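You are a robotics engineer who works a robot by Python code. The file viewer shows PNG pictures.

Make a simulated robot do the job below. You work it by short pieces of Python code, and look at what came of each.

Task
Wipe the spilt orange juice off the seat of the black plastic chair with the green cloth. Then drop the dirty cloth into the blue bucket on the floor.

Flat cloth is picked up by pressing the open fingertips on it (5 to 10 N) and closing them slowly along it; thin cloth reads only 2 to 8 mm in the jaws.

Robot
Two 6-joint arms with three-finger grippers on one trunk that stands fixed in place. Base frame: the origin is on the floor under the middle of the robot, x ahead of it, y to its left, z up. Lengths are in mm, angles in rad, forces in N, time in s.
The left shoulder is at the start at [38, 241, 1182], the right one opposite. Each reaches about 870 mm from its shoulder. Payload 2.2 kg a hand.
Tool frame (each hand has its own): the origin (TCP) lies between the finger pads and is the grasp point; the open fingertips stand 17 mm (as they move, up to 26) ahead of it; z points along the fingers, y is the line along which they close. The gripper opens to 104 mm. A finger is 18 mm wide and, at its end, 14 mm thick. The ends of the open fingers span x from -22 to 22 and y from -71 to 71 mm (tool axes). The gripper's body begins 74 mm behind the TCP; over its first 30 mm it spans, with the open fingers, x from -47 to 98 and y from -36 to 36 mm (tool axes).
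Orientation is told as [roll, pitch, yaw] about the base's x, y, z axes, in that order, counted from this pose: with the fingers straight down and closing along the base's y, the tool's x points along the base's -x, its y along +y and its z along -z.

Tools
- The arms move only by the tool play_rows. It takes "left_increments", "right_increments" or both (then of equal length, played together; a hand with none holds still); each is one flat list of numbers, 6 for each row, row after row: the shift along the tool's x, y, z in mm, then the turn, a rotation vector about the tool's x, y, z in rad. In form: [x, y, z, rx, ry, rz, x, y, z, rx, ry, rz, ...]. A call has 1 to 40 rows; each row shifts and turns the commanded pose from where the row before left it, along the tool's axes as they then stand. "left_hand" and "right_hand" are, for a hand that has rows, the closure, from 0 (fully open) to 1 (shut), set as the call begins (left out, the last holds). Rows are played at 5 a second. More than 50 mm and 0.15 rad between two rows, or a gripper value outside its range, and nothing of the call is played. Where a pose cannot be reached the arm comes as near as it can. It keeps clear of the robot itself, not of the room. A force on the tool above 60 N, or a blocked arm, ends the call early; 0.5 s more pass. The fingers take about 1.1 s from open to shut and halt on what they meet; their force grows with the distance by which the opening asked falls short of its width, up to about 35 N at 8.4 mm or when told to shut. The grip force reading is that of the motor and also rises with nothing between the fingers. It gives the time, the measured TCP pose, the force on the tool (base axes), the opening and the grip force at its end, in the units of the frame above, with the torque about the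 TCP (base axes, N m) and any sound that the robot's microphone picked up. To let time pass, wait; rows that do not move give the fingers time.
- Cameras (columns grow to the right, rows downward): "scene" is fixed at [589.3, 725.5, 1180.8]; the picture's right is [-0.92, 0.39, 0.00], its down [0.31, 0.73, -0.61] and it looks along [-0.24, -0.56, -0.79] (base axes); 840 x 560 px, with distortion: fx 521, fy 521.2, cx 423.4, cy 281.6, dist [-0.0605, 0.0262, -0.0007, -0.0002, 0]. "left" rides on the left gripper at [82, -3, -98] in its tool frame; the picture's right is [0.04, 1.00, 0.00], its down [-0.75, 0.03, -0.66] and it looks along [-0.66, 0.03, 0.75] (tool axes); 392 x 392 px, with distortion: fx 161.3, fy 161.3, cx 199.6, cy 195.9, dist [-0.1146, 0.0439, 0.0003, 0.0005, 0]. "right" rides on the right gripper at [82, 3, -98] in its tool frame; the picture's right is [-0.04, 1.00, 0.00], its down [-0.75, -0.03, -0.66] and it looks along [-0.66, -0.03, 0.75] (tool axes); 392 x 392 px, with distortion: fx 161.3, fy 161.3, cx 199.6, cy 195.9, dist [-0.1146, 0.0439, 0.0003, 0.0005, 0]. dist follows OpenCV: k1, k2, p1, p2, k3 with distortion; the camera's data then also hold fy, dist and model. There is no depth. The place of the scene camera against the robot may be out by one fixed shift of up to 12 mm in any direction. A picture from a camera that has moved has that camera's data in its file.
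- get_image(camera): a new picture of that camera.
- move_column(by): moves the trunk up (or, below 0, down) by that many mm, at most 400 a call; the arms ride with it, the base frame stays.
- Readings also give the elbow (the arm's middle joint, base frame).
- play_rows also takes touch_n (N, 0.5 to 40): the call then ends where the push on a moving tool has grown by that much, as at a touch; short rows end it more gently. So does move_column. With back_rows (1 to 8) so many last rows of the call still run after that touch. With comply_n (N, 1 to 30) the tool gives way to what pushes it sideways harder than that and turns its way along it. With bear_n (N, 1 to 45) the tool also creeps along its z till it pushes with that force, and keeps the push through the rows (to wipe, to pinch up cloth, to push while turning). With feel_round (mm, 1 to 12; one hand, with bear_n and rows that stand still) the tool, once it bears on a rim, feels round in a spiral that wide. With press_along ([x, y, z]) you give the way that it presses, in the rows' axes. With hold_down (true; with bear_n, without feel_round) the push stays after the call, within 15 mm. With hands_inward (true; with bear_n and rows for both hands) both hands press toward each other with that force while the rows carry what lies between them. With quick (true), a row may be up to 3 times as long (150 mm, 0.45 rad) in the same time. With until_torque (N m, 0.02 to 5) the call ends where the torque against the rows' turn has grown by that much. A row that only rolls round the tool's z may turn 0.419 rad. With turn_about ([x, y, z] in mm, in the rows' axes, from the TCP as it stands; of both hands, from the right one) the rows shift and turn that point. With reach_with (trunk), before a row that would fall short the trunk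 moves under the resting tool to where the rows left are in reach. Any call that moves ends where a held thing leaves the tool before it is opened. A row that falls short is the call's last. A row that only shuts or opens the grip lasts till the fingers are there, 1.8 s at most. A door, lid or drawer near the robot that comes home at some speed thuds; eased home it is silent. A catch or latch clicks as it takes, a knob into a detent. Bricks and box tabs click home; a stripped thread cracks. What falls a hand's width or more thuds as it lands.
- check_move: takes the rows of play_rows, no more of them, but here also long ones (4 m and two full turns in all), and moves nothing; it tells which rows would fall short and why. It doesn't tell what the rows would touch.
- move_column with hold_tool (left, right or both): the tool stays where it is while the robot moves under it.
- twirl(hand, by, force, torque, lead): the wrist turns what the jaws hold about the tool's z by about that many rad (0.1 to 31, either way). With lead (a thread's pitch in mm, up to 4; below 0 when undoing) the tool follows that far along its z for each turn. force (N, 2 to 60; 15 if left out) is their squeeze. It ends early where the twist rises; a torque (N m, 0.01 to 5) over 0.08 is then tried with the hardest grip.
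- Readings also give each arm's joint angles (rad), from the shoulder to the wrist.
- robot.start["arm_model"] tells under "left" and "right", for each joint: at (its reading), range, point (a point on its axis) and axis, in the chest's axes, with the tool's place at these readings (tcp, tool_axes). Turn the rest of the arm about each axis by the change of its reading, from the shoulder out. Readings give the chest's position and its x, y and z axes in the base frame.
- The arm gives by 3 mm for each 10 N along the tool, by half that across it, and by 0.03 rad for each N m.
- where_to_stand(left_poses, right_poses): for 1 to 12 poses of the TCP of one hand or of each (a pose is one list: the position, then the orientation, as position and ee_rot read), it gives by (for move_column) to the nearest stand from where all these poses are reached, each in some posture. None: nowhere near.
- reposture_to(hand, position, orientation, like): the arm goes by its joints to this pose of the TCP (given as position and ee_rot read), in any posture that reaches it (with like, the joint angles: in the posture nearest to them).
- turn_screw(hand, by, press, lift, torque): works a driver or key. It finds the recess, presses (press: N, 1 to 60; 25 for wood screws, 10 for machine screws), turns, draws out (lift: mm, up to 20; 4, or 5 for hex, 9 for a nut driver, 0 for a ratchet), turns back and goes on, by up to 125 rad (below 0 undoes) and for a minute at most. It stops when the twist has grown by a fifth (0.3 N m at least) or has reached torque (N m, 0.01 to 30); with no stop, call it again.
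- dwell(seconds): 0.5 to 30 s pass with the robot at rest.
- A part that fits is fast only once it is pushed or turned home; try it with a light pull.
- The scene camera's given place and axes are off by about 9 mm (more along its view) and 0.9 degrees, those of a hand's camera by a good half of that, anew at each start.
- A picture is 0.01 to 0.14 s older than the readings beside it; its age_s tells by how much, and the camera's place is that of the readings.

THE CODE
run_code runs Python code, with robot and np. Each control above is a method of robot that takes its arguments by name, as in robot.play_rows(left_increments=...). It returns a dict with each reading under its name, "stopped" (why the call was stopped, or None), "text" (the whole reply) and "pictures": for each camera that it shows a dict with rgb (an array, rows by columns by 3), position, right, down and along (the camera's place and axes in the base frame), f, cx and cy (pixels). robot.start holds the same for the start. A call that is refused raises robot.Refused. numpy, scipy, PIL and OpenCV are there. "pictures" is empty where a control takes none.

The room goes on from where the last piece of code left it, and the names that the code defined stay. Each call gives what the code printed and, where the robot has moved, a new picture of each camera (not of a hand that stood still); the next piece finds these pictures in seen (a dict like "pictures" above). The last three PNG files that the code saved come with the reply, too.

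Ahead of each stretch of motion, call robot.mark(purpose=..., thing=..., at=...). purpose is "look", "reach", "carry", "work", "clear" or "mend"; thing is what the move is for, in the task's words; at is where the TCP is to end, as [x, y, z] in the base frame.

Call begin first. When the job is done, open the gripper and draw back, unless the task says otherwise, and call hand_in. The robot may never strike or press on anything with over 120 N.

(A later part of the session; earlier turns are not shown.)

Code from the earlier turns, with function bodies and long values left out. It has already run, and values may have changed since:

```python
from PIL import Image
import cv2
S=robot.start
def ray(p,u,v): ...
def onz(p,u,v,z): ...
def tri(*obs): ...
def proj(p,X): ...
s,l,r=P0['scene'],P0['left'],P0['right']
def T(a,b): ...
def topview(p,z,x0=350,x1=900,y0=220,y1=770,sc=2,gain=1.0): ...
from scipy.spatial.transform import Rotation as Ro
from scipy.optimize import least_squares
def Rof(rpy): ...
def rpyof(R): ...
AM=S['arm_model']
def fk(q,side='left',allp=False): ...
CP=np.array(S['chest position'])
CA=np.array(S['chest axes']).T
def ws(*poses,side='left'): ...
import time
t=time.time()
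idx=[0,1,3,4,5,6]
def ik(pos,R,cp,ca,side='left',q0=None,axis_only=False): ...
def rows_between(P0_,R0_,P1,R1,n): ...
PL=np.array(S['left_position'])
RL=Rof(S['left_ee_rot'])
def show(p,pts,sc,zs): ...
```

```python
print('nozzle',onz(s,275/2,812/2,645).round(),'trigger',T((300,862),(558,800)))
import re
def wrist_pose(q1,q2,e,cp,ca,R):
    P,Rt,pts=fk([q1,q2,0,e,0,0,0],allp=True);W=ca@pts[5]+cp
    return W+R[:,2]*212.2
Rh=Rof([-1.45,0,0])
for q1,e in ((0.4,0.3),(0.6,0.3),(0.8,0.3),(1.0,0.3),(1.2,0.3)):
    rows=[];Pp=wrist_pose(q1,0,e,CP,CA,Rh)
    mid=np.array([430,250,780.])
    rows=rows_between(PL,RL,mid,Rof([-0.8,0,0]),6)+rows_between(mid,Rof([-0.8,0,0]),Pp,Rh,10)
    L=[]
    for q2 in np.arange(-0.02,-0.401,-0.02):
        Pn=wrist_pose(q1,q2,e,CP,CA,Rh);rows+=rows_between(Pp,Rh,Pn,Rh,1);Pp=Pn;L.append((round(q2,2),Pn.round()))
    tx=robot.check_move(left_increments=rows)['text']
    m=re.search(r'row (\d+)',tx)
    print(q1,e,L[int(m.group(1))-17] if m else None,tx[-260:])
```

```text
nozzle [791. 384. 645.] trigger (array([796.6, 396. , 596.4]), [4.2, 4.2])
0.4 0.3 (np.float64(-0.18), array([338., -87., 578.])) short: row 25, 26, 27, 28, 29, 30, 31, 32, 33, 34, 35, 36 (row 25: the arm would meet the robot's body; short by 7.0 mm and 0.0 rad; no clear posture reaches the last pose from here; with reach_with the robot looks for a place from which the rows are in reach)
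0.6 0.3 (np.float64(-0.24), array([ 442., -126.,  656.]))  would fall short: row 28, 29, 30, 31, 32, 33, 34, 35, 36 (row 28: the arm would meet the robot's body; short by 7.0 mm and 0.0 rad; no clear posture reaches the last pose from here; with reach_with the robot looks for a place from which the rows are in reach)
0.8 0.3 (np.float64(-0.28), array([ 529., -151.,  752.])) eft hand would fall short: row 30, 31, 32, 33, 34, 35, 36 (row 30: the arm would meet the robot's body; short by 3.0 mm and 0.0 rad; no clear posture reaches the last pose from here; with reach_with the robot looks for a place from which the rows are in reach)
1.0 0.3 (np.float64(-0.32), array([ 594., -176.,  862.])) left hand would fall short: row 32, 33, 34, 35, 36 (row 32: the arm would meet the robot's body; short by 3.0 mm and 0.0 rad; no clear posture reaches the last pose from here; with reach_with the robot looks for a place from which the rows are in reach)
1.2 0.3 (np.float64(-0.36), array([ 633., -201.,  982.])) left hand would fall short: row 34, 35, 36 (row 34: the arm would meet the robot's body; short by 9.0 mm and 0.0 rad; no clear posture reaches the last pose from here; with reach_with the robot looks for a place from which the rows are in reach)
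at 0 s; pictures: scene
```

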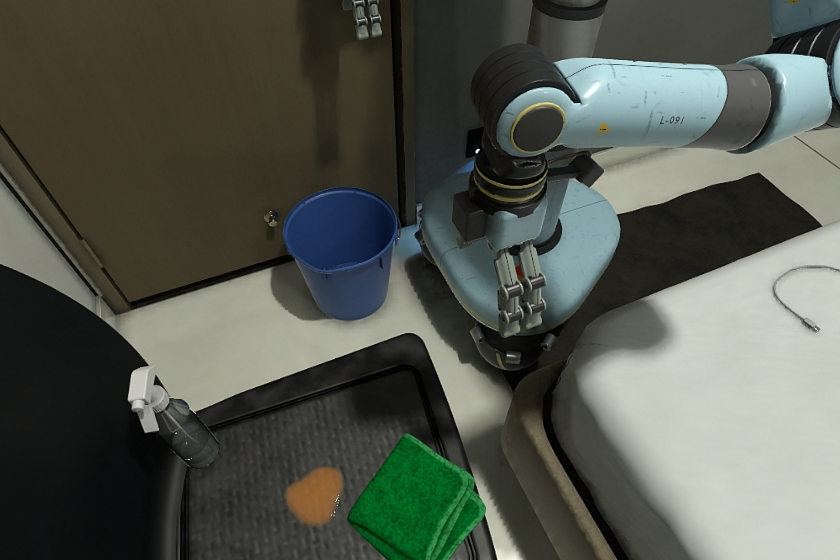

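```python
cmd={'left':[PL.copy(),RL.copy()],'right':[np.array(S['right_position']),Rof(S['right_ee_rot'])]}
def path_rows(side,poses):
    P,R=cmd[side];out=[]
    for Pn,Rn in poses:
        out+=list(R.T@(np.array(Pn,float)-P))+list(Ro.from_matrix(R.T@Rn).as_rotvec());P,R=np.array(Pn,float),Rn
    return [float(v) for v in out]
def line(P,R,P1,R1,n,ease=True):
    rv=Ro.from_matrix(R.T@R1).as_rotvec();ts=np.arange(1,n+1)/n
    if ease: ts=0.5*ts+0.5*(1-np.cos(np.pi*ts))/2
    return [(P+(np.array(P1,float)-P)*t,R@Ro.from_rotvec(rv*t).as_matrix()) for t in ts]
def sync(o):
    for sd in ('left','right'):
        if sd+'_position' in o: cmd[sd]=[np.array(o[sd+'_position'],float),Rof(o[sd+'_ee_rot'])]
YAW=0.55
rows=path_rows('left',line(*cmd['left'],[526,549,815],Rof([0,0,YAW]),8))
c=robot.check_move(left_increments=rows);print(c['text'])
if 'every row' in c['text']:
    robot.mark(purpose='reach',thing='green cloth',at=[526,549,450])
    o=robot.play_rows(left_increments=rows,left_hand=0.22);print(o['text'])
    o=robot.move_column(by=-280);print(o['text']);sync(o)
```

```text
every row is in reach
clock: 2.2
left_position: [524.7, 548.4, 813.4]
left_ee_rot: [0.0, 0.009, 0.554]
left_ft_force: [1.2, -0.1, -0.2]
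left_ft_torque: [-0.01, -0.04, 0.0]
left_width: 81.1
left_gripper_force: 0.0
left_joint angles: [0.717, 0.634, 0.0, 1.077, 0.508, -1.81, 0.26]
left_elbow: [229.3, 443.9, 981.3]
right_position: [296.6, -241.3, 724.0]
right_ee_rot: [0.0, 0.0, -0.002]
right_ft_force: [-0.3, 0.4, 0.2]
right_ft_torque: [0.02, 0.0, -0.01]
right_width: 104.3
right_gripper_force: 0.0
right_joint angles: [-0.15, 0.0, 0.0, 2.19, -0.002, -1.972, 0.0]
right_elbow: [-7.0, -239.0, 835.8]
left joints allow a turn about the tool's z of: [3.142, -2.618]
trunk travel left (down, up): [-375.0, 367.0]
chest position: [18.5, -0.4, 1183.3]
chest axes: [[0.9976, 0.0, -0.0686], [0.0, 1.0, -0.0001], [0.0686, 0.0001, 0.9976]]
clock: 6.2
left_position: [525.3, 550.1, 534.5]
left_ee_rot: [-0.004, 0.0, 0.552]
left_ft_force: [0.8, -0.5, -0.1]
left_ft_torque: [0.03, -0.02, -0.01]
left_width: 81.1
left_gripper_force: 0.2
left_joint angles: [0.703, 0.822, 0.0, 1.417, 0.791, -1.822, 0.435]
left_elbow: [218.7, 495.5, 689.0]
right_position: [298.1, -241.3, 443.3]
right_ee_rot: [0.0, 0.005, -0.001]
right_ft_force: [0.1, 0.4, 0.2]
right_ft_torque: [0.03, -0.01, 0.01]
right_width: 104.3
right_gripper_force: 0.1
right_joint angles: [-0.086, 0.002, 0.0, 2.367, 0.002, -1.941, 0.002]
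right_elbow: [-6.6, -243.5, 572.7]
trunk travel left (down, up): [-95.0, 647.0]
chest position: [87.8, -0.2, 903.4]
chest axes: [[0.9411, -0.0001, -0.3381], [0.0, 1.0, -0.0002], [0.3381, 0.0001, 0.9411]]
at 6 s; pictures: scene, right, left
```

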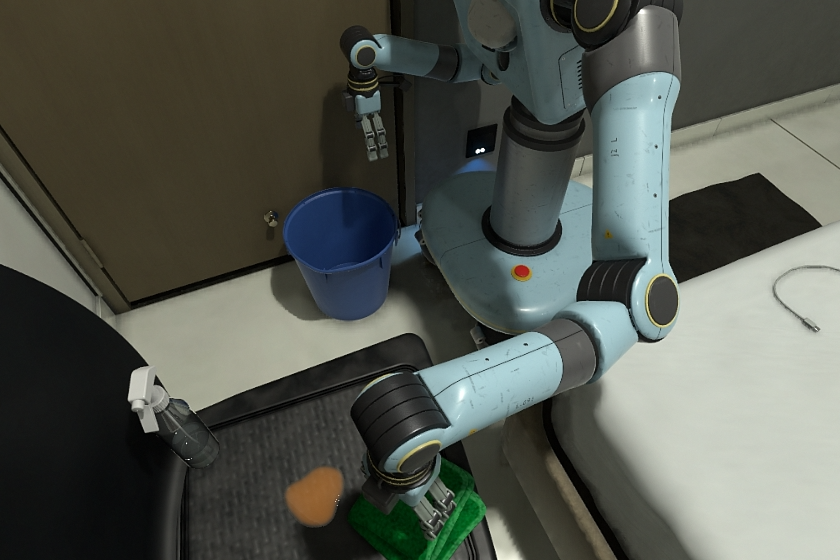

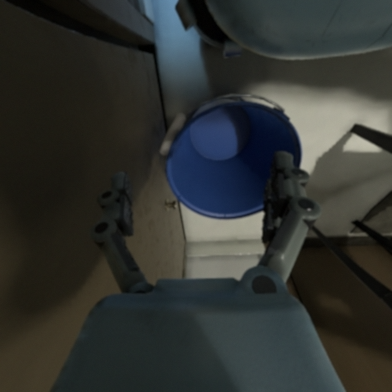

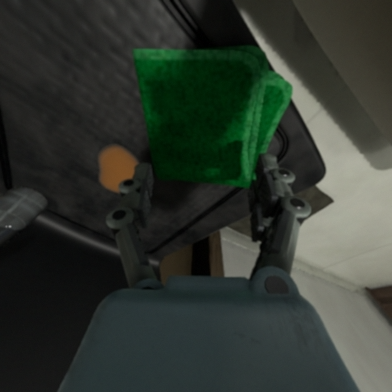

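```python
P1=dict(seen);l1=P1['left'];r1=P1['right']
Image.fromarray(np.clip(l1['rgb']*1.6,0,255).astype('u1')).resize((1176,1176),Image.LANCZOS).save('l1.png')
Image.fromarray(topview(l1,426,sc=1.6,gain=2.)).save('top.png')
print('c1',tri((l,627/3-.3,477/3-.3),(l1,134,49)),tri((l,627/3-.3,477/3-.3),(l1,134,49),(s,406,434)))
print('c2',tri((l,693/3-.3,576/3-.3),(l1,154,179)),tri((l,693/3-.3,576/3-.3),(l1,154,179),(s,348,519)))
print('spill',tri((l,643/3-.3,590/3-.3),(l1,118,168)),tri((l,643/3-.3,590/3-.3),(l1,118,168),(s,316,496)))
cp1=np.array(o['chest position']);ca1=np.array(o['chest axes']).T
def chest(by):
    k=by/-280;a=0.0686+k*(np.arcsin(.3381)-.0686)
    return CP+k*(cp1-CP),Ro.from_euler('y',a).as_matrix()
for by in (-280,-330,-365):
    cp,ca=chest(by)
    for pos in ([526,549,445],[650,520,445],[690,480,445],[710,480,445],[700,520,445]):
        q,e=ik(np.array(pos),Rof([0,0,YAW]),cp,ca,q0=o['left_joint angles']);print(by,pos,q.round(2),round(e,1),(ca@fk(q,allp=True)[2][3]+cp).round())
    q,e=ik(np.array([298,-241,724+by]),Rof([0,0,0]),cp,ca,side='right');print(' right',q.round(2),e)
```

```text
c1 (array([476.4, 454.5, 469.1]), [0.4, 0.4]) (array([491.3, 451.1, 438.7]), [5.7, 12.5, 10.4])
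c2 (array([550.8, 515.8, 507. ]), [1.2, 1.2]) (array([615.6, 530.3, 427.2]), [8.2, 6.7, 2.9])
spill (array([584.9, 477.7, 481.6]), [3.3, 3.3]) (array([646.7, 477.3, 411.7]), [11.1, 12.8, 4.6])
-280 [526, 549, 445] [ 0.67  0.7   0.    1.24  0.66 -1.64  0.34] 0.0 [219. 463. 659.]
-280 [650, 520, 445] [ 1.25  0.45  0.    0.46  0.27 -1.43  0.14] 0.0 [369. 390. 731.]
-280 [690, 480, 445] [ 1.43  0.36  0.    0.18  0.17 -1.27  0.18] 8.5 [404. 363. 773.]
-280 [710, 480, 445] [ 1.43  0.35  0.    0.18  0.17 -1.23  0.19] 20.9 [406. 360. 775.]
-280 [700, 520, 445] [ 1.42  0.41  0.    0.18  0.2  -1.22  0.13] 25.4 [398. 378. 775.]
 right [-0.09 -0.    0.    2.36 -0.   -1.93 -0.  ] 6.573353499436181e-11
-330 [526, 549, 445] [ 0.68  0.8   0.    1.4   0.78 -1.74  0.42] 0.0 [215. 488. 626.]
-330 [650, 520, 445] [ 1.18  0.5   0.    0.82  0.35 -1.67  0.22] 0.0 [353. 406. 655.]
-330 [690, 480, 445] [ 1.33  0.4   0.    0.61  0.23 -1.58  0.23] 0.0 [391. 373. 682.]
-330 [710, 480, 445] [ 1.56  0.37  0.    0.18  0.15 -1.37  0.18] 1.8 [425. 365. 748.]
-330 [700, 520, 445] [ 1.55  0.43  0.    0.18  0.17 -1.35  0.12] 6.5 [416. 384. 749.]
 right [-0.08 -0.    0.    2.39 -0.   -1.92 -0.  ] 1.3509822296027854e-13
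-365 [526, 549, 445] [ 0.7   0.88  0.    1.49  0.87 -1.79  0.49] 0.0 [215. 506. 608.]
-365 [650, 520, 445] [ 1.19  0.54  0.    0.97  0.39 -1.79  0.25] 0.0 [352. 416. 617.]
-365 [690, 480, 445] [ 1.31  0.42  0.    0.81  0.27 -1.73  0.26] 0.0 [388. 382. 635.]
-365 [710, 480, 445] [ 1.43  0.39  0.    0.6   0.21 -1.64  0.23] 0.0 [410. 373. 666.]
-365 [700, 520, 445] [ 1.48  0.45  0.    0.48  0.22 -1.58  0.15] 0.0 [410. 391. 685.]
 right [-0.07 -0.    0.    2.41 -0.   -1.91 -0.  ] 3.6549621244270006e-13
at 6 s; pictures: l1.png, top.png
```

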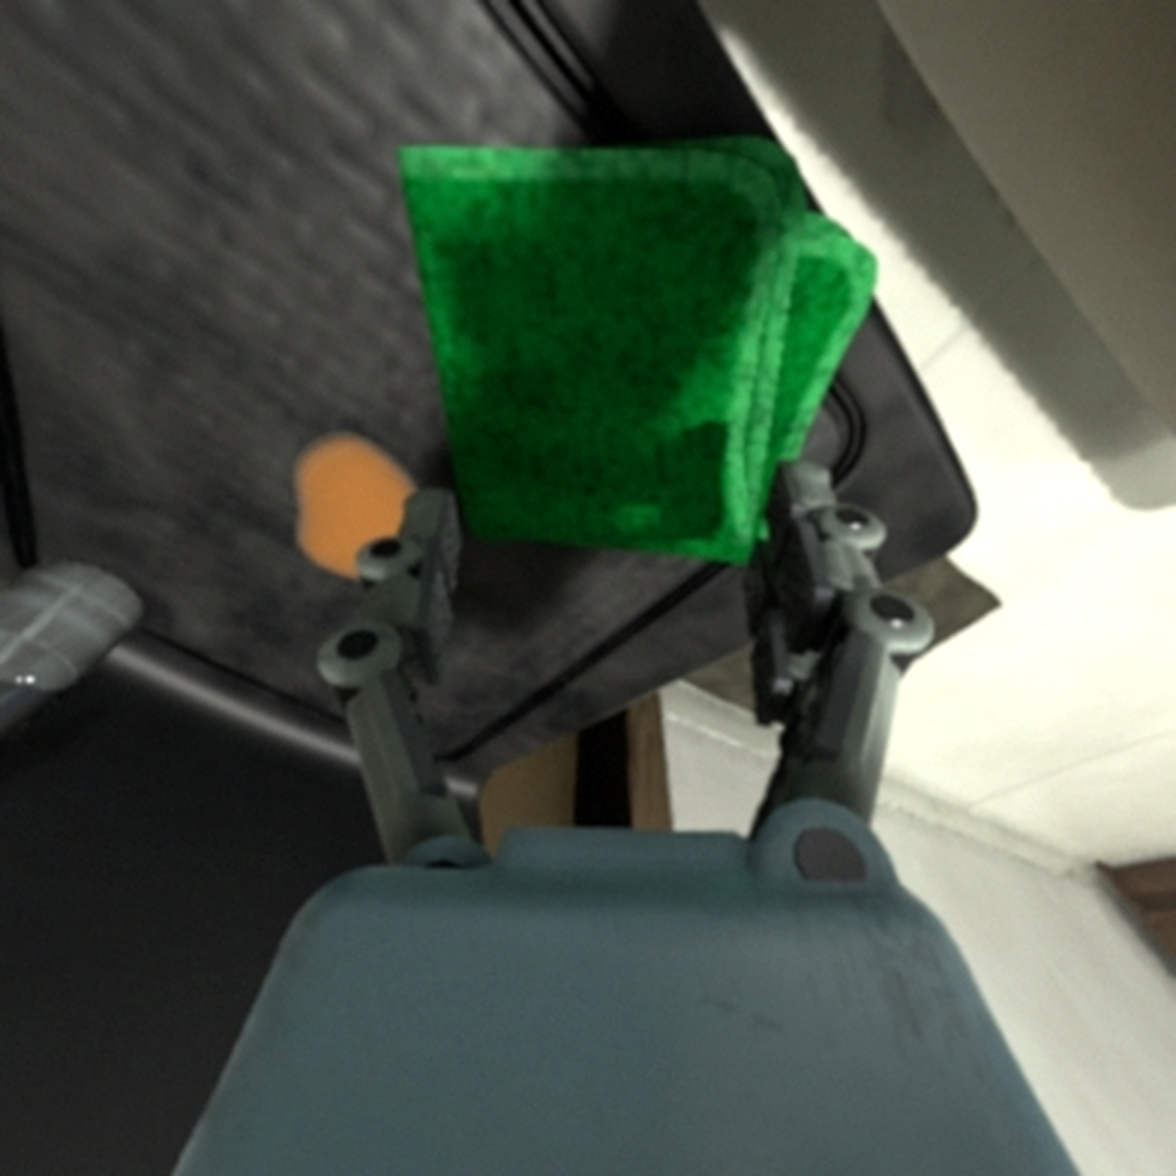

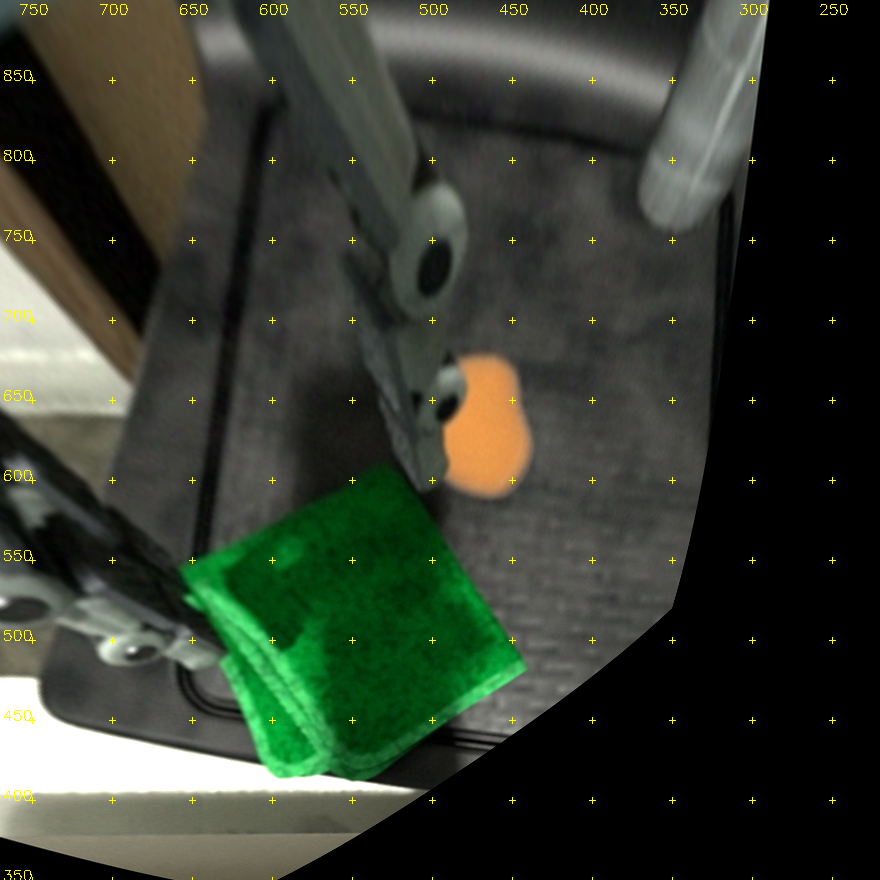

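```python
def brief(o,sd='left'):
    print('t',o['clock'],'stop:',o['stopped'],'| pos',o[sd+'_position'],'rot',o[sd+'_ee_rot'],'F',o[sd+'_ft_force'],'T',o[sd+'_ft_torque'],'w',o[sd+'_width'],'g',o[sd+'_gripper_force'],'q',o[sd+'_joint angles'],'elbow',o[sd+'_elbow'])
robot.mark(purpose='reach',thing='green cloth',at=[518,547,450])
o=robot.move_column(by=-60,touch_n=4);brief(o);brief(o,'right');sync(o)
RW=Rof([0,0,YAW])
if not o['stopped']:
    z=cmd['left'][0][2]
    poses=[([521,548.5,z-5],RW),([518,547,z-10],RW)]+[([518,547,z-10-3*i],RW) for i in range(1,13)]
    o=robot.play_rows(left_increments=path_rows('left',poses),touch_n=4);print(o['text']);sync(o)
```

```text
t 10.4 stop: None | pos [524.9, 550.4, 473.5] rot [-0.001, 0.002, 0.548] F [-1.1, -0.2, 1.4] T [0.01, 0.0, 0.01] w 81.4 g 0.0 q [0.7, 0.89, 0.0, 1.497, 0.88, -1.791, 0.492] elbow [211.6, 507.2, 637.7]
t 10.4 stop: None | pos [297.1, -240.7, 384.0] rot [0.0, 0.005, -0.001] F [-0.6, -0.4, -0.4] T [-0.01, 0.01, -0.03] w 104.3 g 0.1 q [-0.07, 0.0, 0.0, 2.409, 0.0, -1.911, 0.0] elbow [-9.9, -240.5, 521.4]
clock: 11.5
left_position: [523.5, 547.9, 473.6]
left_ee_rot: [0.001, -0.001, 0.55]
left_ft_force: [-1.3, -1.1, 3.9]
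left_ft_torque: [0.04, 0.02, 0.03]
left_width: 81.4
left_gripper_force: 1.0
left_joint angles: [0.686, 0.895, 0.0, 1.508, 0.881, -1.785, 0.501]
left_elbow: [209.5, 507.7, 634.9]
right_position: [296.7, -240.6, 383.8]
right_ee_rot: [0.0, 0.005, -0.001]
right_ft_force: [-0.2, -0.3, 0.3]
right_ft_torque: [0.0, -0.04, -0.02]
right_width: 104.3
right_gripper_force: 0.1
right_joint angles: [-0.07, 0.0, 0.0, 2.409, 0.0, -1.911, 0.0]
right_elbow: [-9.9, -240.5, 521.4]
left joints allow a turn about the tool's z of: [3.491, -2.443]
trunk travel left (down, up): [-37.0, 705.0]
chest position: [108.1, -0.2, 842.9]
chest axes: [[0.9079, 0.0001, -0.4192], [-0.0001, 1.0, 0.0001], [0.4192, 0.0, 0.9079]]
stopped in row 2 (left hand): the force on the tool changed by as much as was asked; the commanded pose now lies on the row's line, as far along as the tool got
at 11 s; pictures: scene, right, left
```

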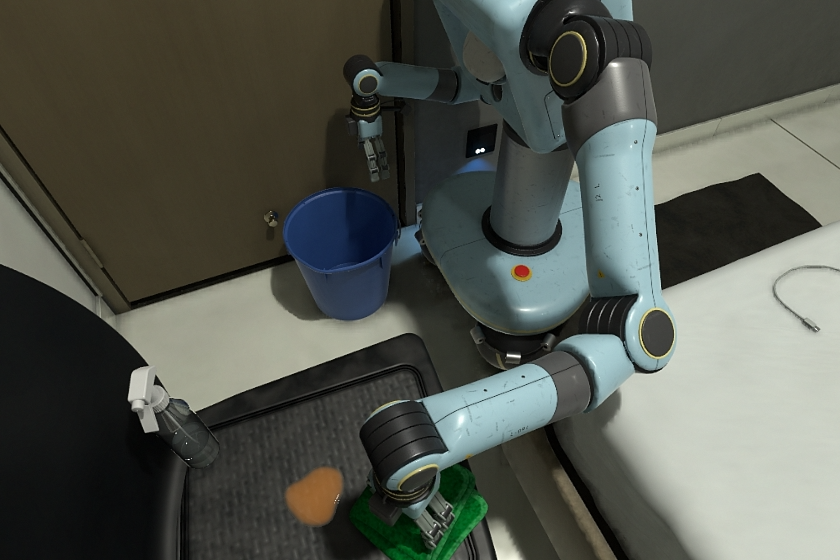

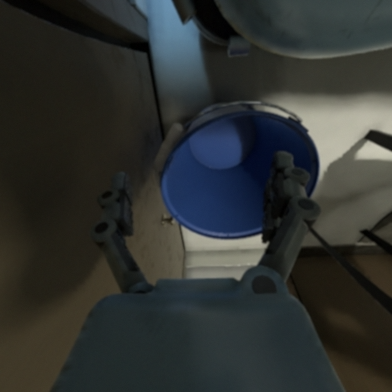

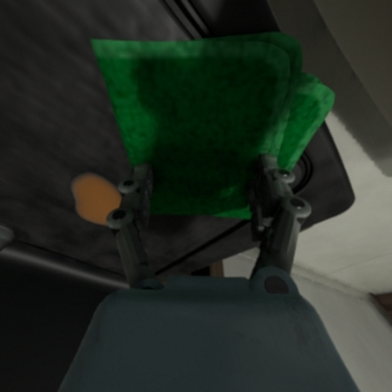

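```python
P2=dict(seen);l2=P2['left'];r2=P2['right']
Image.fromarray(np.clip(l2['rgb']*2.0,0,255).astype('u1')).resize((1176,1176),Image.LANCZOS).save('l1.png')
Image.fromarray(np.hstack([topview(l1,450,sc=1.5,gain=2.),topview(l2,450,sc=1.5,gain=2.)])).save('top.png')
Image.fromarray(np.hstack([topview(s,445,sc=1.5,gain=1.5),topview(l,445,sc=1.5,gain=2.)])).save('top2.png')
print('c1',tri((l2,91,39),(l1,134,49)))
print('c3',tri((l2,334,95),(l1,292,88)))
```

```text
c1 (array([476.9, 453.1, 463.2]), [0.0, 0.0])
c3 (array([418.3, 586.9, 449.7]), [1.3, 1.3])
at 11 s; pictures: l1.png, top.png, top2.png
```

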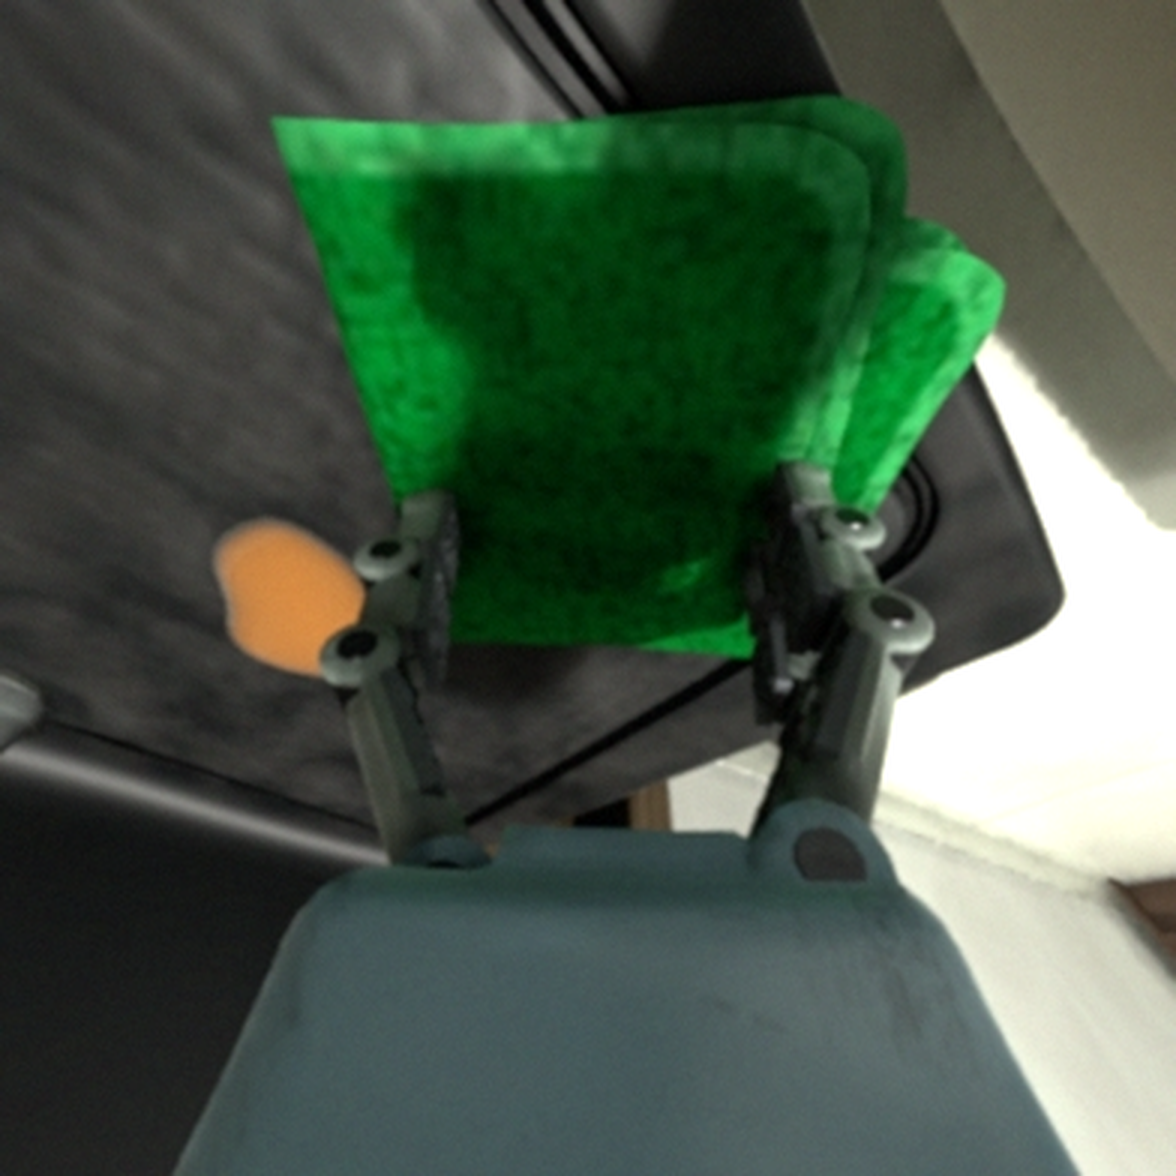

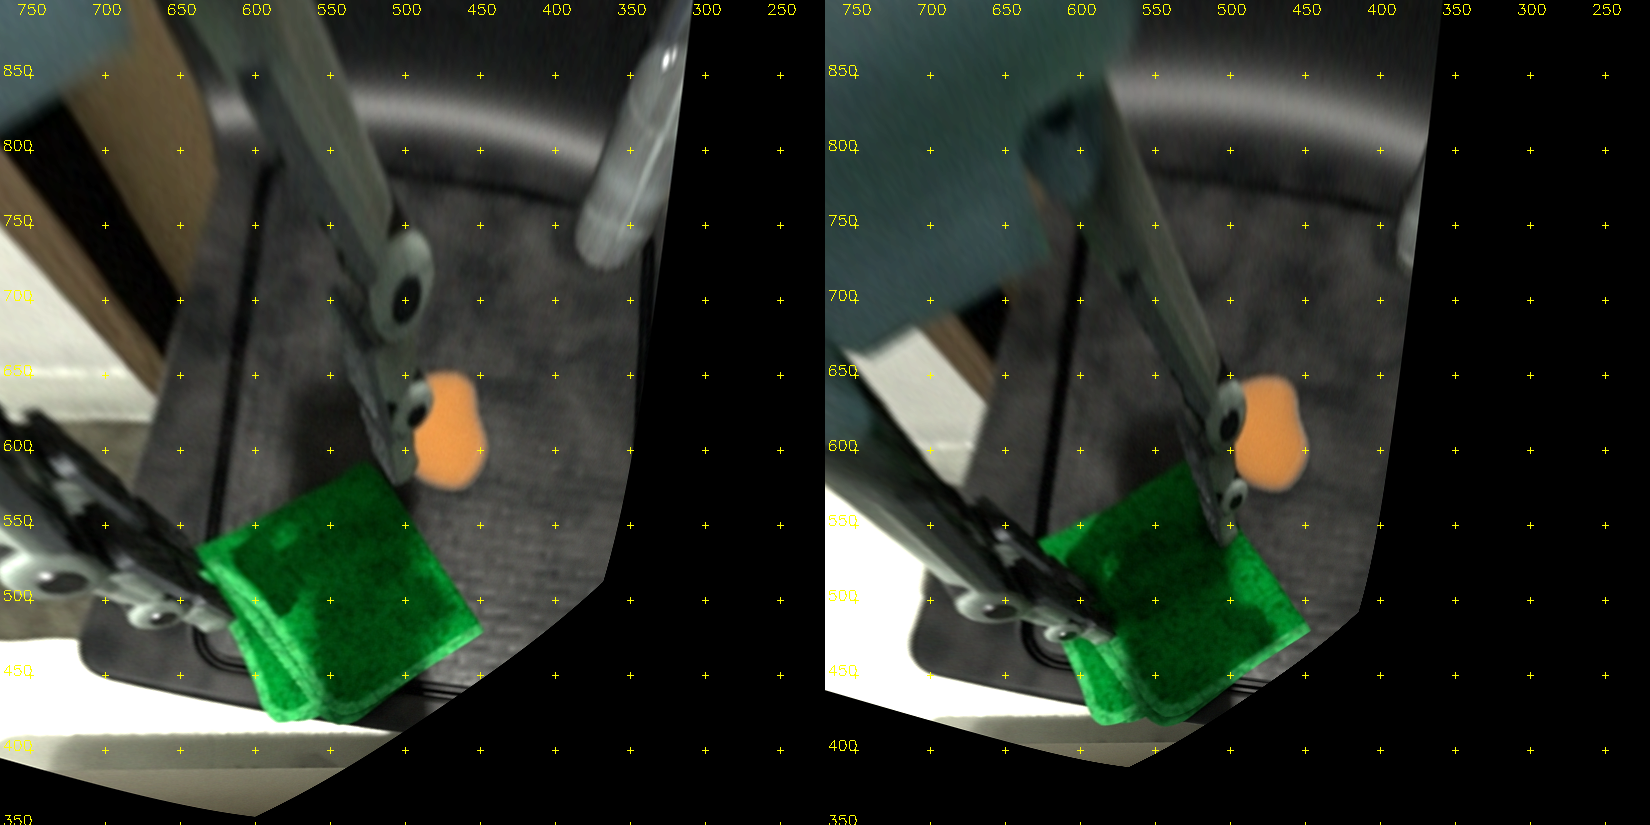

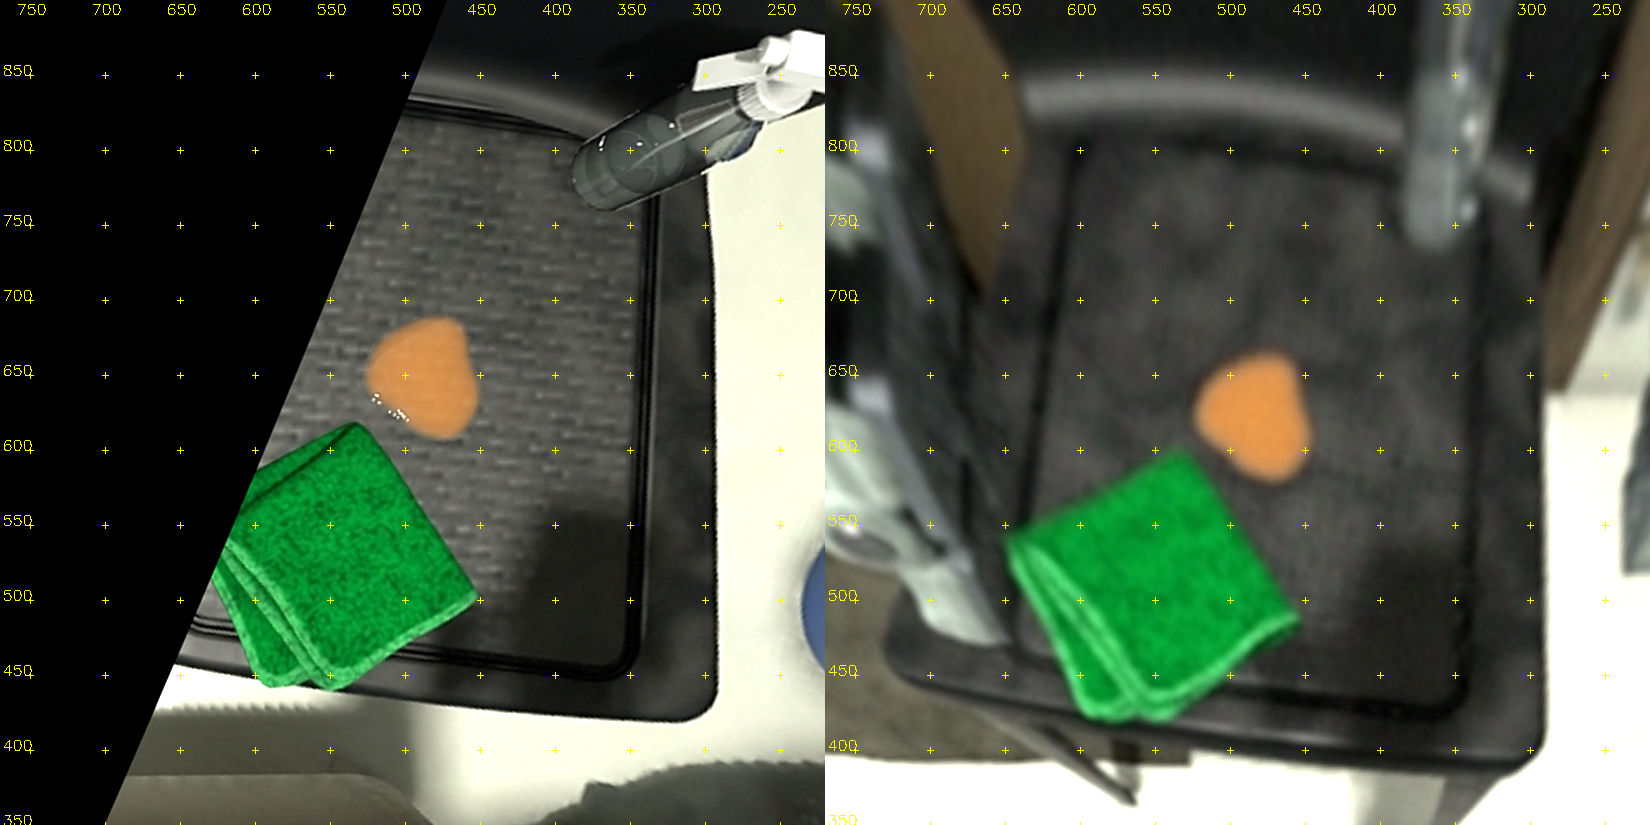

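```python
robot.mark(purpose='reach',thing='green cloth',at=[523,548,476])
for h in (0.4,0.6,0.8,1.0):
    o=robot.play_rows(left_increments=[0.]*6*(2 if h<1 else 3),left_hand=h,bear_n=7);brief(o)
sync(o);print(o['text'])
```

```text
t 12.6 stop: None | pos [522.5, 548.4, 473.6] rot [0.006, -0.002, 0.548] F [-0.8, 0.8, 8.0] T [0.05, 0.02, 0.0] w 62.3 g 2.0 q [0.688, 0.892, 0.0, 1.51, 0.874, -1.789, 0.499] elbow [208.5, 510.1, 632.9]
t 13.9 stop: None | pos [522.7, 549.0, 474.4] rot [0.005, -0.006, 0.552] F [-0.2, 0.5, 8.3] T [0.02, 0.05, 0.03] w 42.3 g 1.6 q [0.684, 0.897, 0.0, 1.511, 0.881, -1.784, 0.503] elbow [210.5, 509.3, 634.8]
t 14.8 stop: None | pos [522.4, 548.7, 474.6] rot [0.01, -0.003, 0.552] F [-0.4, 0.3, 6.3] T [0.05, 0.02, -0.01] w 22.3 g 4.1 q [0.686, 0.897, 0.0, 1.513, 0.878, -1.789, 0.504] elbow [206.8, 508.0, 638.2]
t 16.2 stop: None | pos [522.8, 548.9, 474.6] rot [0.004, -0.003, 0.552] F [-0.2, 1.3, 8.2] T [-0.01, -0.01, 0.0] w 14.7 g 32.2 q [0.688, 0.895, 0.0, 1.51, 0.878, -1.789, 0.501] elbow [214.0, 509.5, 637.7]
clock: 16.2
left_position: [522.8, 548.9, 474.6]
left_ee_rot: [0.004, -0.003, 0.552]
left_ft_force: [-0.2, 1.3, 8.2]
left_mean force: [-0.63, 0.06, 7.1]
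left_ft_torque: [-0.01, -0.01, 0.0]
left_width: 14.7
left_gripper_force: 32.2
left_joint angles: [0.688, 0.895, 0.0, 1.51, 0.878, -1.789, 0.501]
left_elbow: [214.0, 509.5, 637.7]
right_position: [296.7, -240.8, 383.9]
right_ee_rot: [0.0, 0.005, -0.001]
right_ft_force: [0.2, -0.5, 0.3]
right_mean force: [0.19, 0.02, 0.19]
right_ft_torque: [-0.01, -0.01, -0.01]
right_width: 104.3
right_gripper_force: 0.0
right_joint angles: [-0.07, 0.0, 0.0, 2.409, 0.0, -1.911, 0.0]
right_elbow: [-9.9, -240.5, 521.4]
left joints allow a turn about the tool's z of: [3.491, -2.443]
trunk travel left (down, up): [-37.0, 705.0]
chest position: [107.8, -0.5, 843.0]
chest axes: [[0.9081, 0.0002, -0.4187], [0.0, 1.0, 0.0004], [0.4187, -0.0004, 0.9081]]
at 16 s; pictures: scene, left
```

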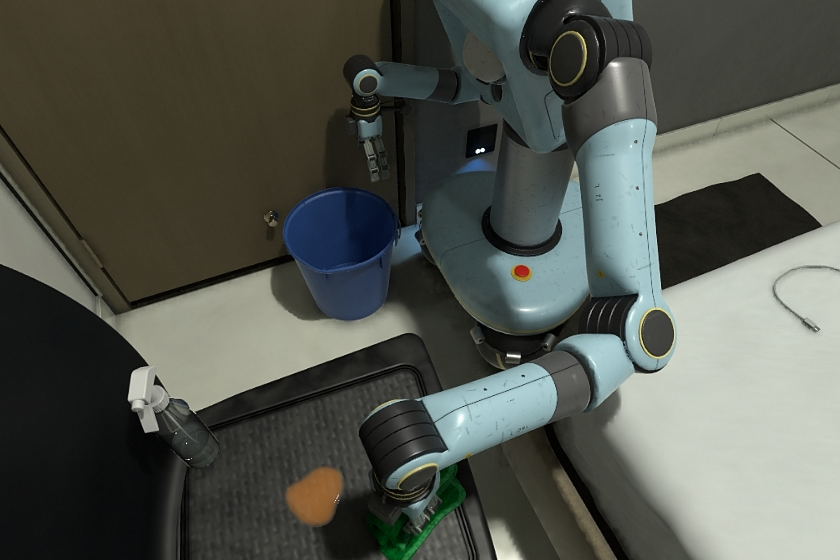

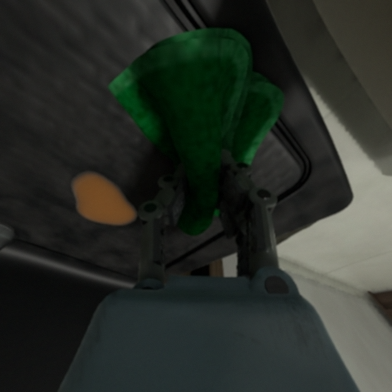

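```python
P3=dict(seen);l3=P3['left']
Image.fromarray(np.clip(l3['rgb']*2.2,0,255).astype('u1')).resize((1176,1176),Image.LANCZOS).save('l1.png')
Image.fromarray(topview(l3,446,x0=400,x1=750,y0=380,y1=700,sc=3,gain=2.)).save('top.png')
Image.fromarray(np.clip(P3['scene']['rgb'][400:560,260:520]*1.5,0,255).astype('u1')).resize((1560,960),Image.LANCZOS).save('s0.png')
def spill_pts(p,z=446):
    a=p['rgb'].astype(int);m=(a[...,0]-a[...,2]>35)&(a[...,0]-a[...,1]>18)
    vs,us=np.nonzero(m)
    return np.array([onz(p,u,v,z) for u,v in zip(us,vs)])
Q=spill_pts(l3);print(Q.min(0),Q.max(0),Q.mean(0))
ex=np.array([np.cos(YAW),np.sin(YAW),0]);ey=np.array([-np.sin(YAW),np.cos(YAW),0])
D=Q-cmd['left'][0];print((D@ex).min(),(D@ex).max(),(D@ey).min(),(D@ey).max())
```

```text
[578.68683011 447.94781386 446.        ] [652.60564811 516.59397068 446.        ] [612.72032635 478.17943552 446.        ]
4.142942799430594 77.05143760916675 -141.51713236574665 -74.43880168856168
at 16 s; pictures: l1.png, top.png, s0.png
```

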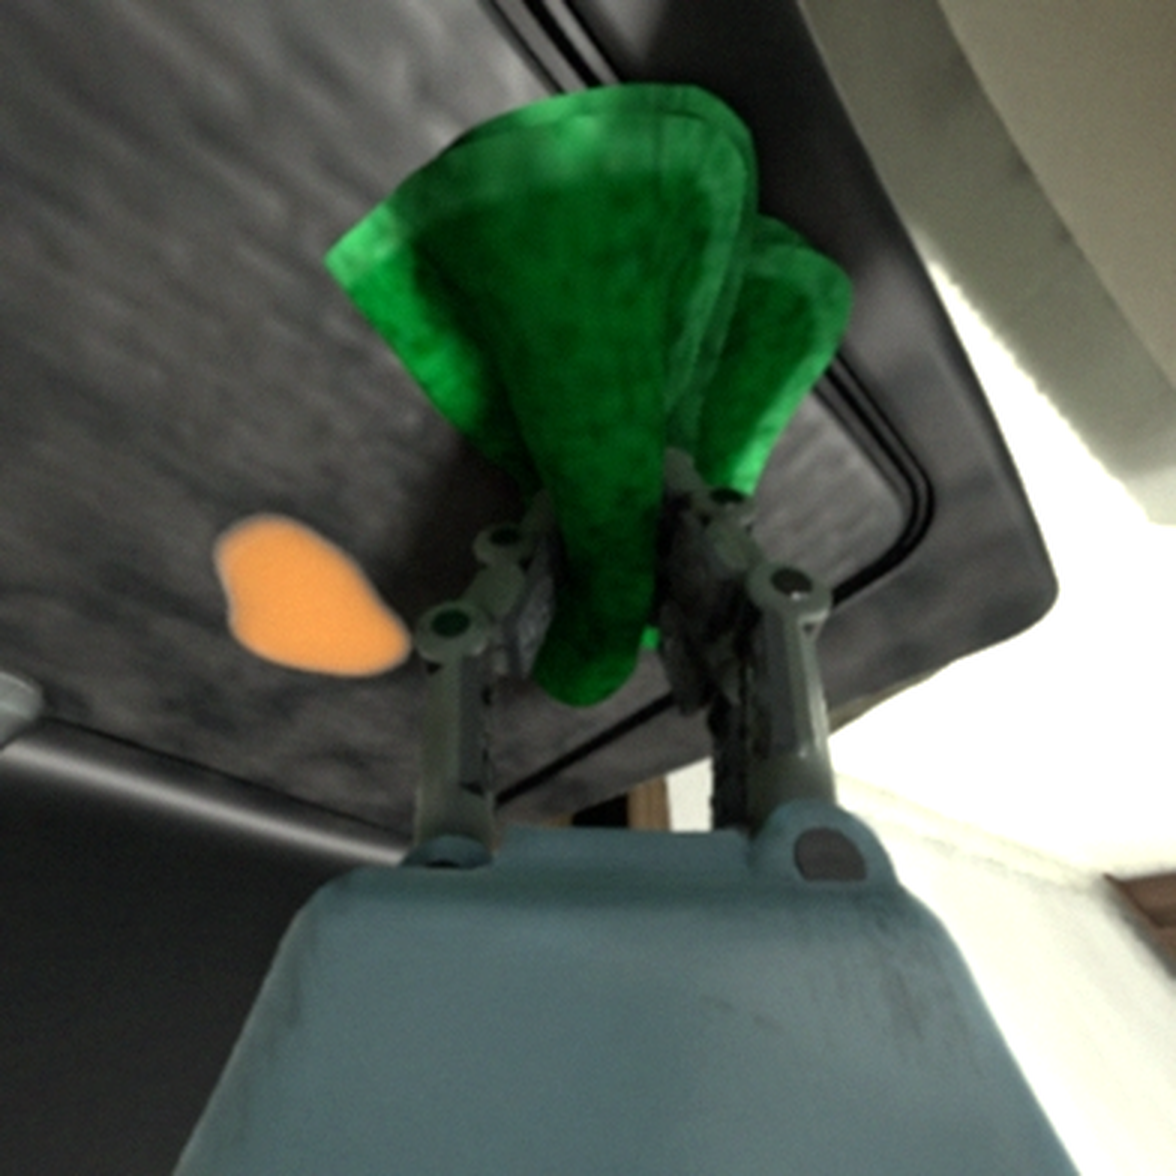

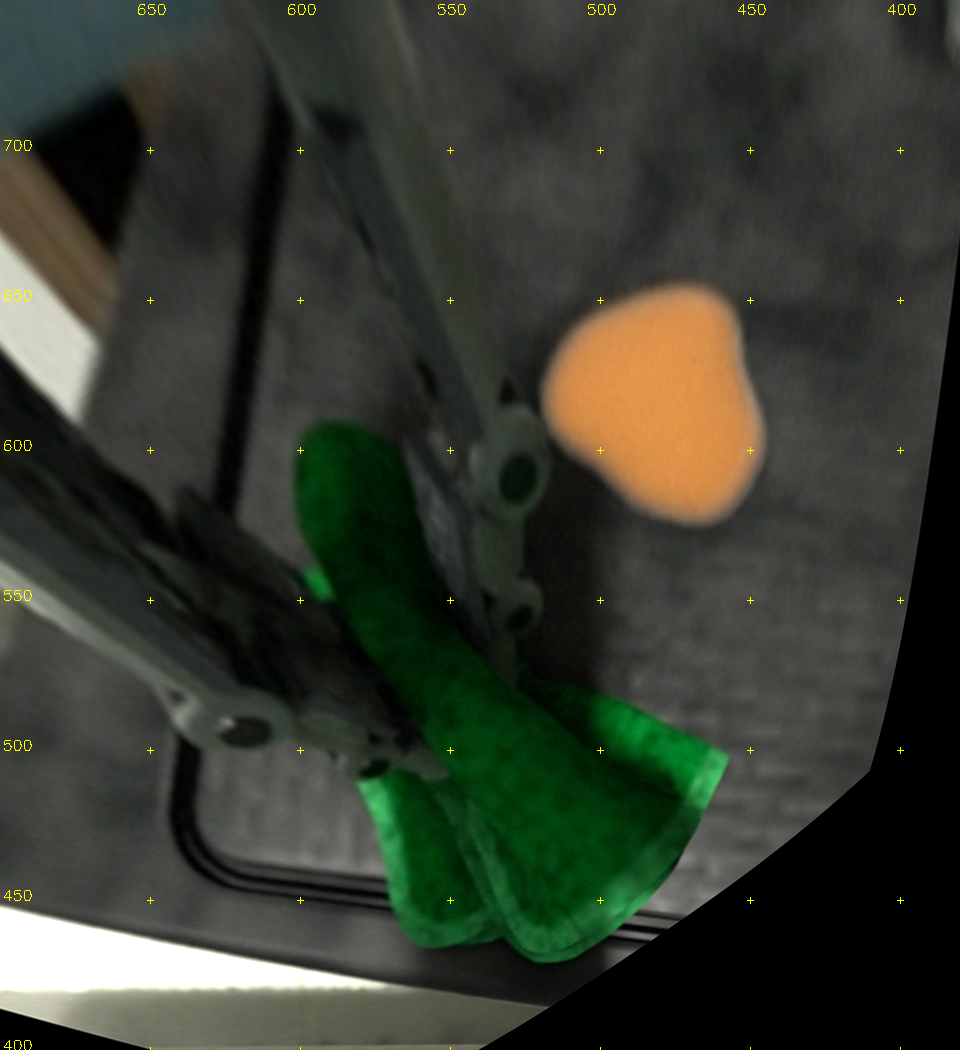

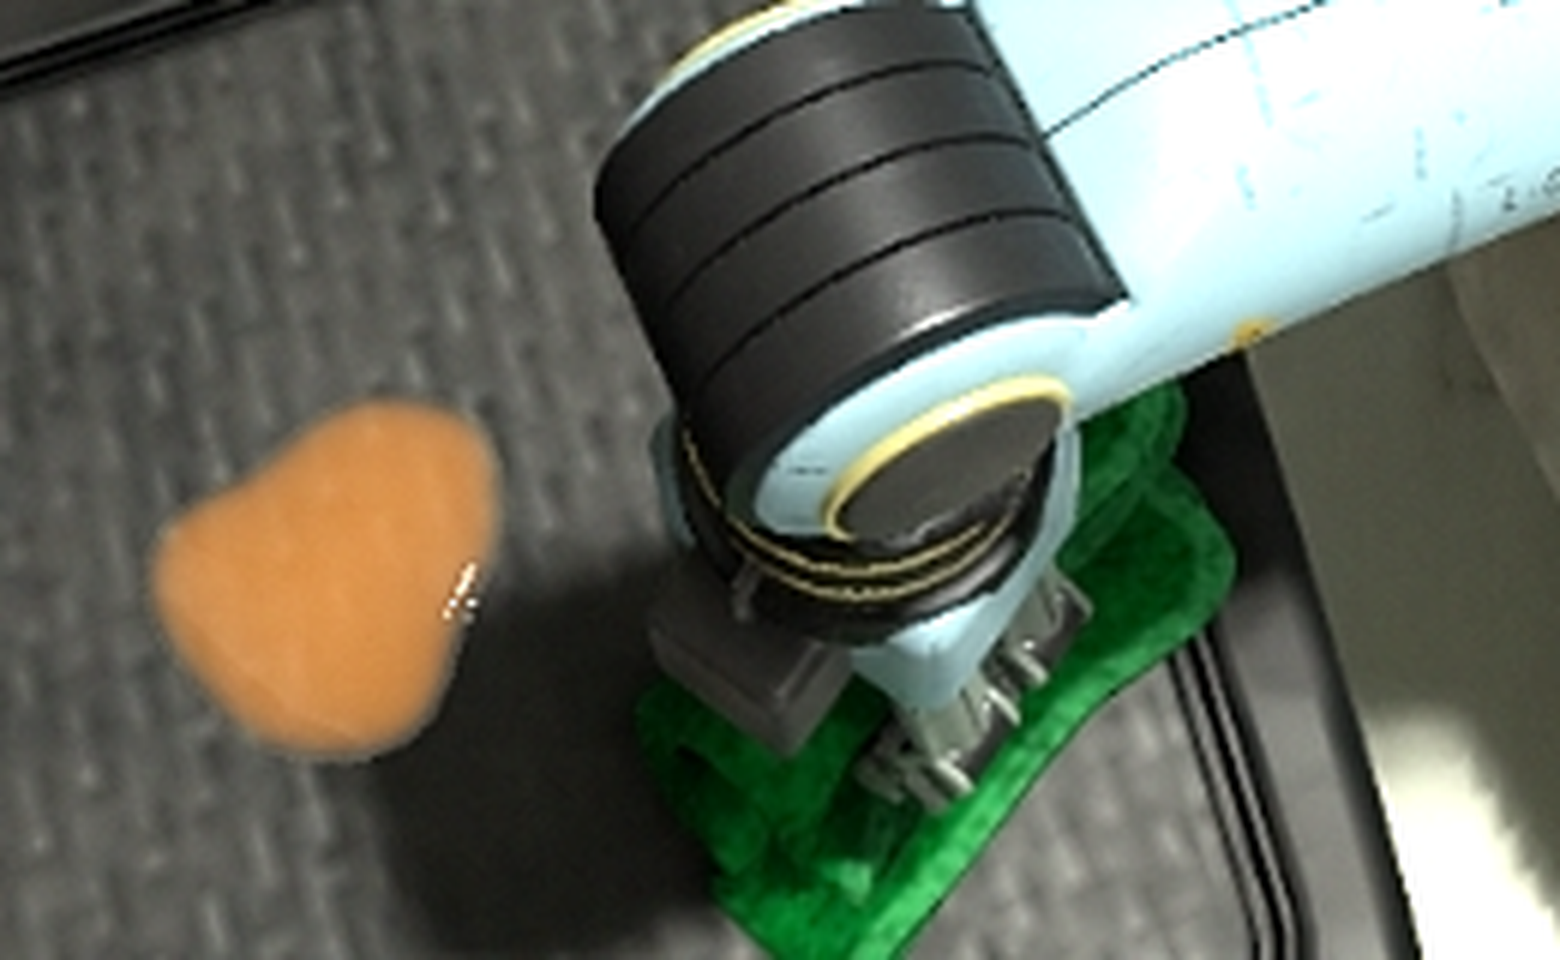

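```python
G=cmd['left'][0].copy();cmd['left'][1]=RW
from scipy.interpolate import splprep,splev
def smooth(pts,step):
    pts=np.array(pts,float);tck,u=splprep(pts.T,s=0,k=min(2,len(pts)-1))
    C=np.array(splev(np.linspace(0,1,1000),tck)).T;d=np.r_[0,np.cumsum(np.linalg.norm(np.diff(C,axis=0),axis=1))]
    n=int(np.ceil(d[-1]/step));return np.array([np.interp(np.linspace(0,d[-1],n+1)[1:],d,C[:,i]) for i in range(C.shape[1])]).T
ab=smooth([(0,0),(14,-25),(21,-55),(22,-90),(22,-125),(24,-150),(40,-164),(56,-150),(58,-125),(58,-90),(58,-55),(58,-22)],10)
poses=[(G+a*ex+b*ey,RW) for a,b in ab];print(len(poses))
rows=path_rows('left',poses)
c=robot.check_move(left_increments=rows);print(c['text'])
if 'every row' in c['text']:
    robot.mark(purpose='work',thing='spilt orange juice on the seat of the black plastic chair',at=[float(v) for v in poses[-1][0].round()])
    o=robot.play_rows(left_increments=rows,bear_n=7);print(o['text']);sync(o)
```

```text
33
every row is in reach
clock: 23.2
left_position: [584.5, 560.2, 474.7]
left_ee_rot: [-0.003, -0.004, 0.547]
left_ft_force: [1.3, -2.8, 6.7]
left_ft_torque: [-0.04, -0.04, 0.01]
left_width: 14.7
left_gripper_force: 30.8
left_joint angles: [0.963, 0.724, 0.0, 1.218, 0.634, -1.822, 0.311]
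left_elbow: [283.4, 468.5, 629.8]
right_position: [296.8, -240.8, 383.8]
right_ee_rot: [0.0, 0.005, -0.001]
right_ft_force: [-0.2, 0.4, -0.1]
right_ft_torque: [0.01, -0.01, -0.02]
right_width: 104.3
right_gripper_force: 0.1
right_joint angles: [-0.07, 0.0, 0.0, 2.409, 0.0, -1.911, 0.0]
right_elbow: [-9.9, -240.5, 521.4]
left joints allow a turn about the tool's z of: [3.316, -2.618]
trunk travel left (down, up): [-37.0, 705.0]
chest position: [108.0, -0.6, 843.0]
chest axes: [[0.908, 0.0001, -0.4189], [0.0001, 1.0, 0.0005], [0.4189, -0.0005, 0.908]]
at 23 s; pictures: scene, left
```

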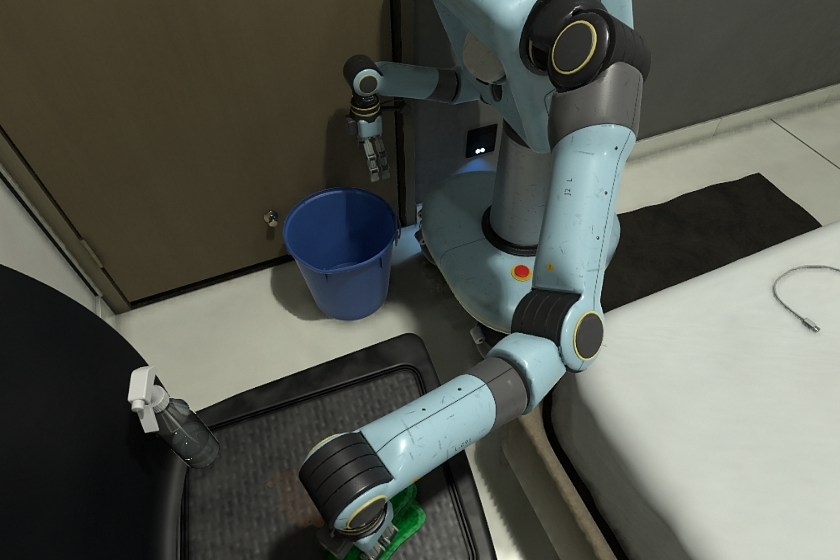

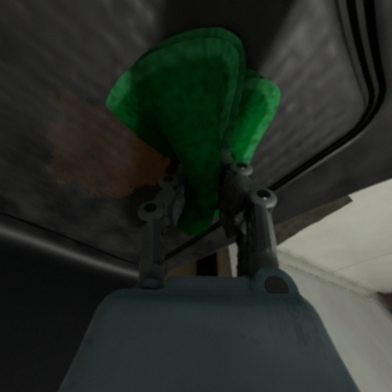

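```python
def look(gain=2.5):
    lp=seen['left']
    Image.fromarray(np.clip(lp['rgb']*gain,0,255).astype('u1')).resize((1176,1176),Image.LANCZOS).save('l1.png')
    a=cv2.GaussianBlur(lp['rgb'].astype('f4'),(0,0),1.2);d=np.clip((a[...,0]-a[...,2])*10+60,0,255).astype('u1')
    q=dict(lp);q['rgb']=np.dstack([d]*3)
    kw=dict(x0=450,x1=750,y0=350,y1=650,sc=2.8)
    Image.fromarray(np.hstack([topview(lp,446,gain=gain,**kw),topview(q,446,**kw)])).save('top.png')
    sc=seen['scene']['rgb'][380:560,200:480];a=cv2.GaussianBlur(sc.astype('f4'),(0,0),1.2);d=np.clip((a[...,0]-a[...,2])*10+60,0,255).astype('u1')
    Image.fromarray(np.vstack([np.clip(sc*2.,0,255).astype('u1'),np.dstack([d]*3)])).resize((980,1260),Image.LANCZOS).save('s0.png')
look()
```

```text
at 23 s; pictures: l1.png, top.png, s0.png
```

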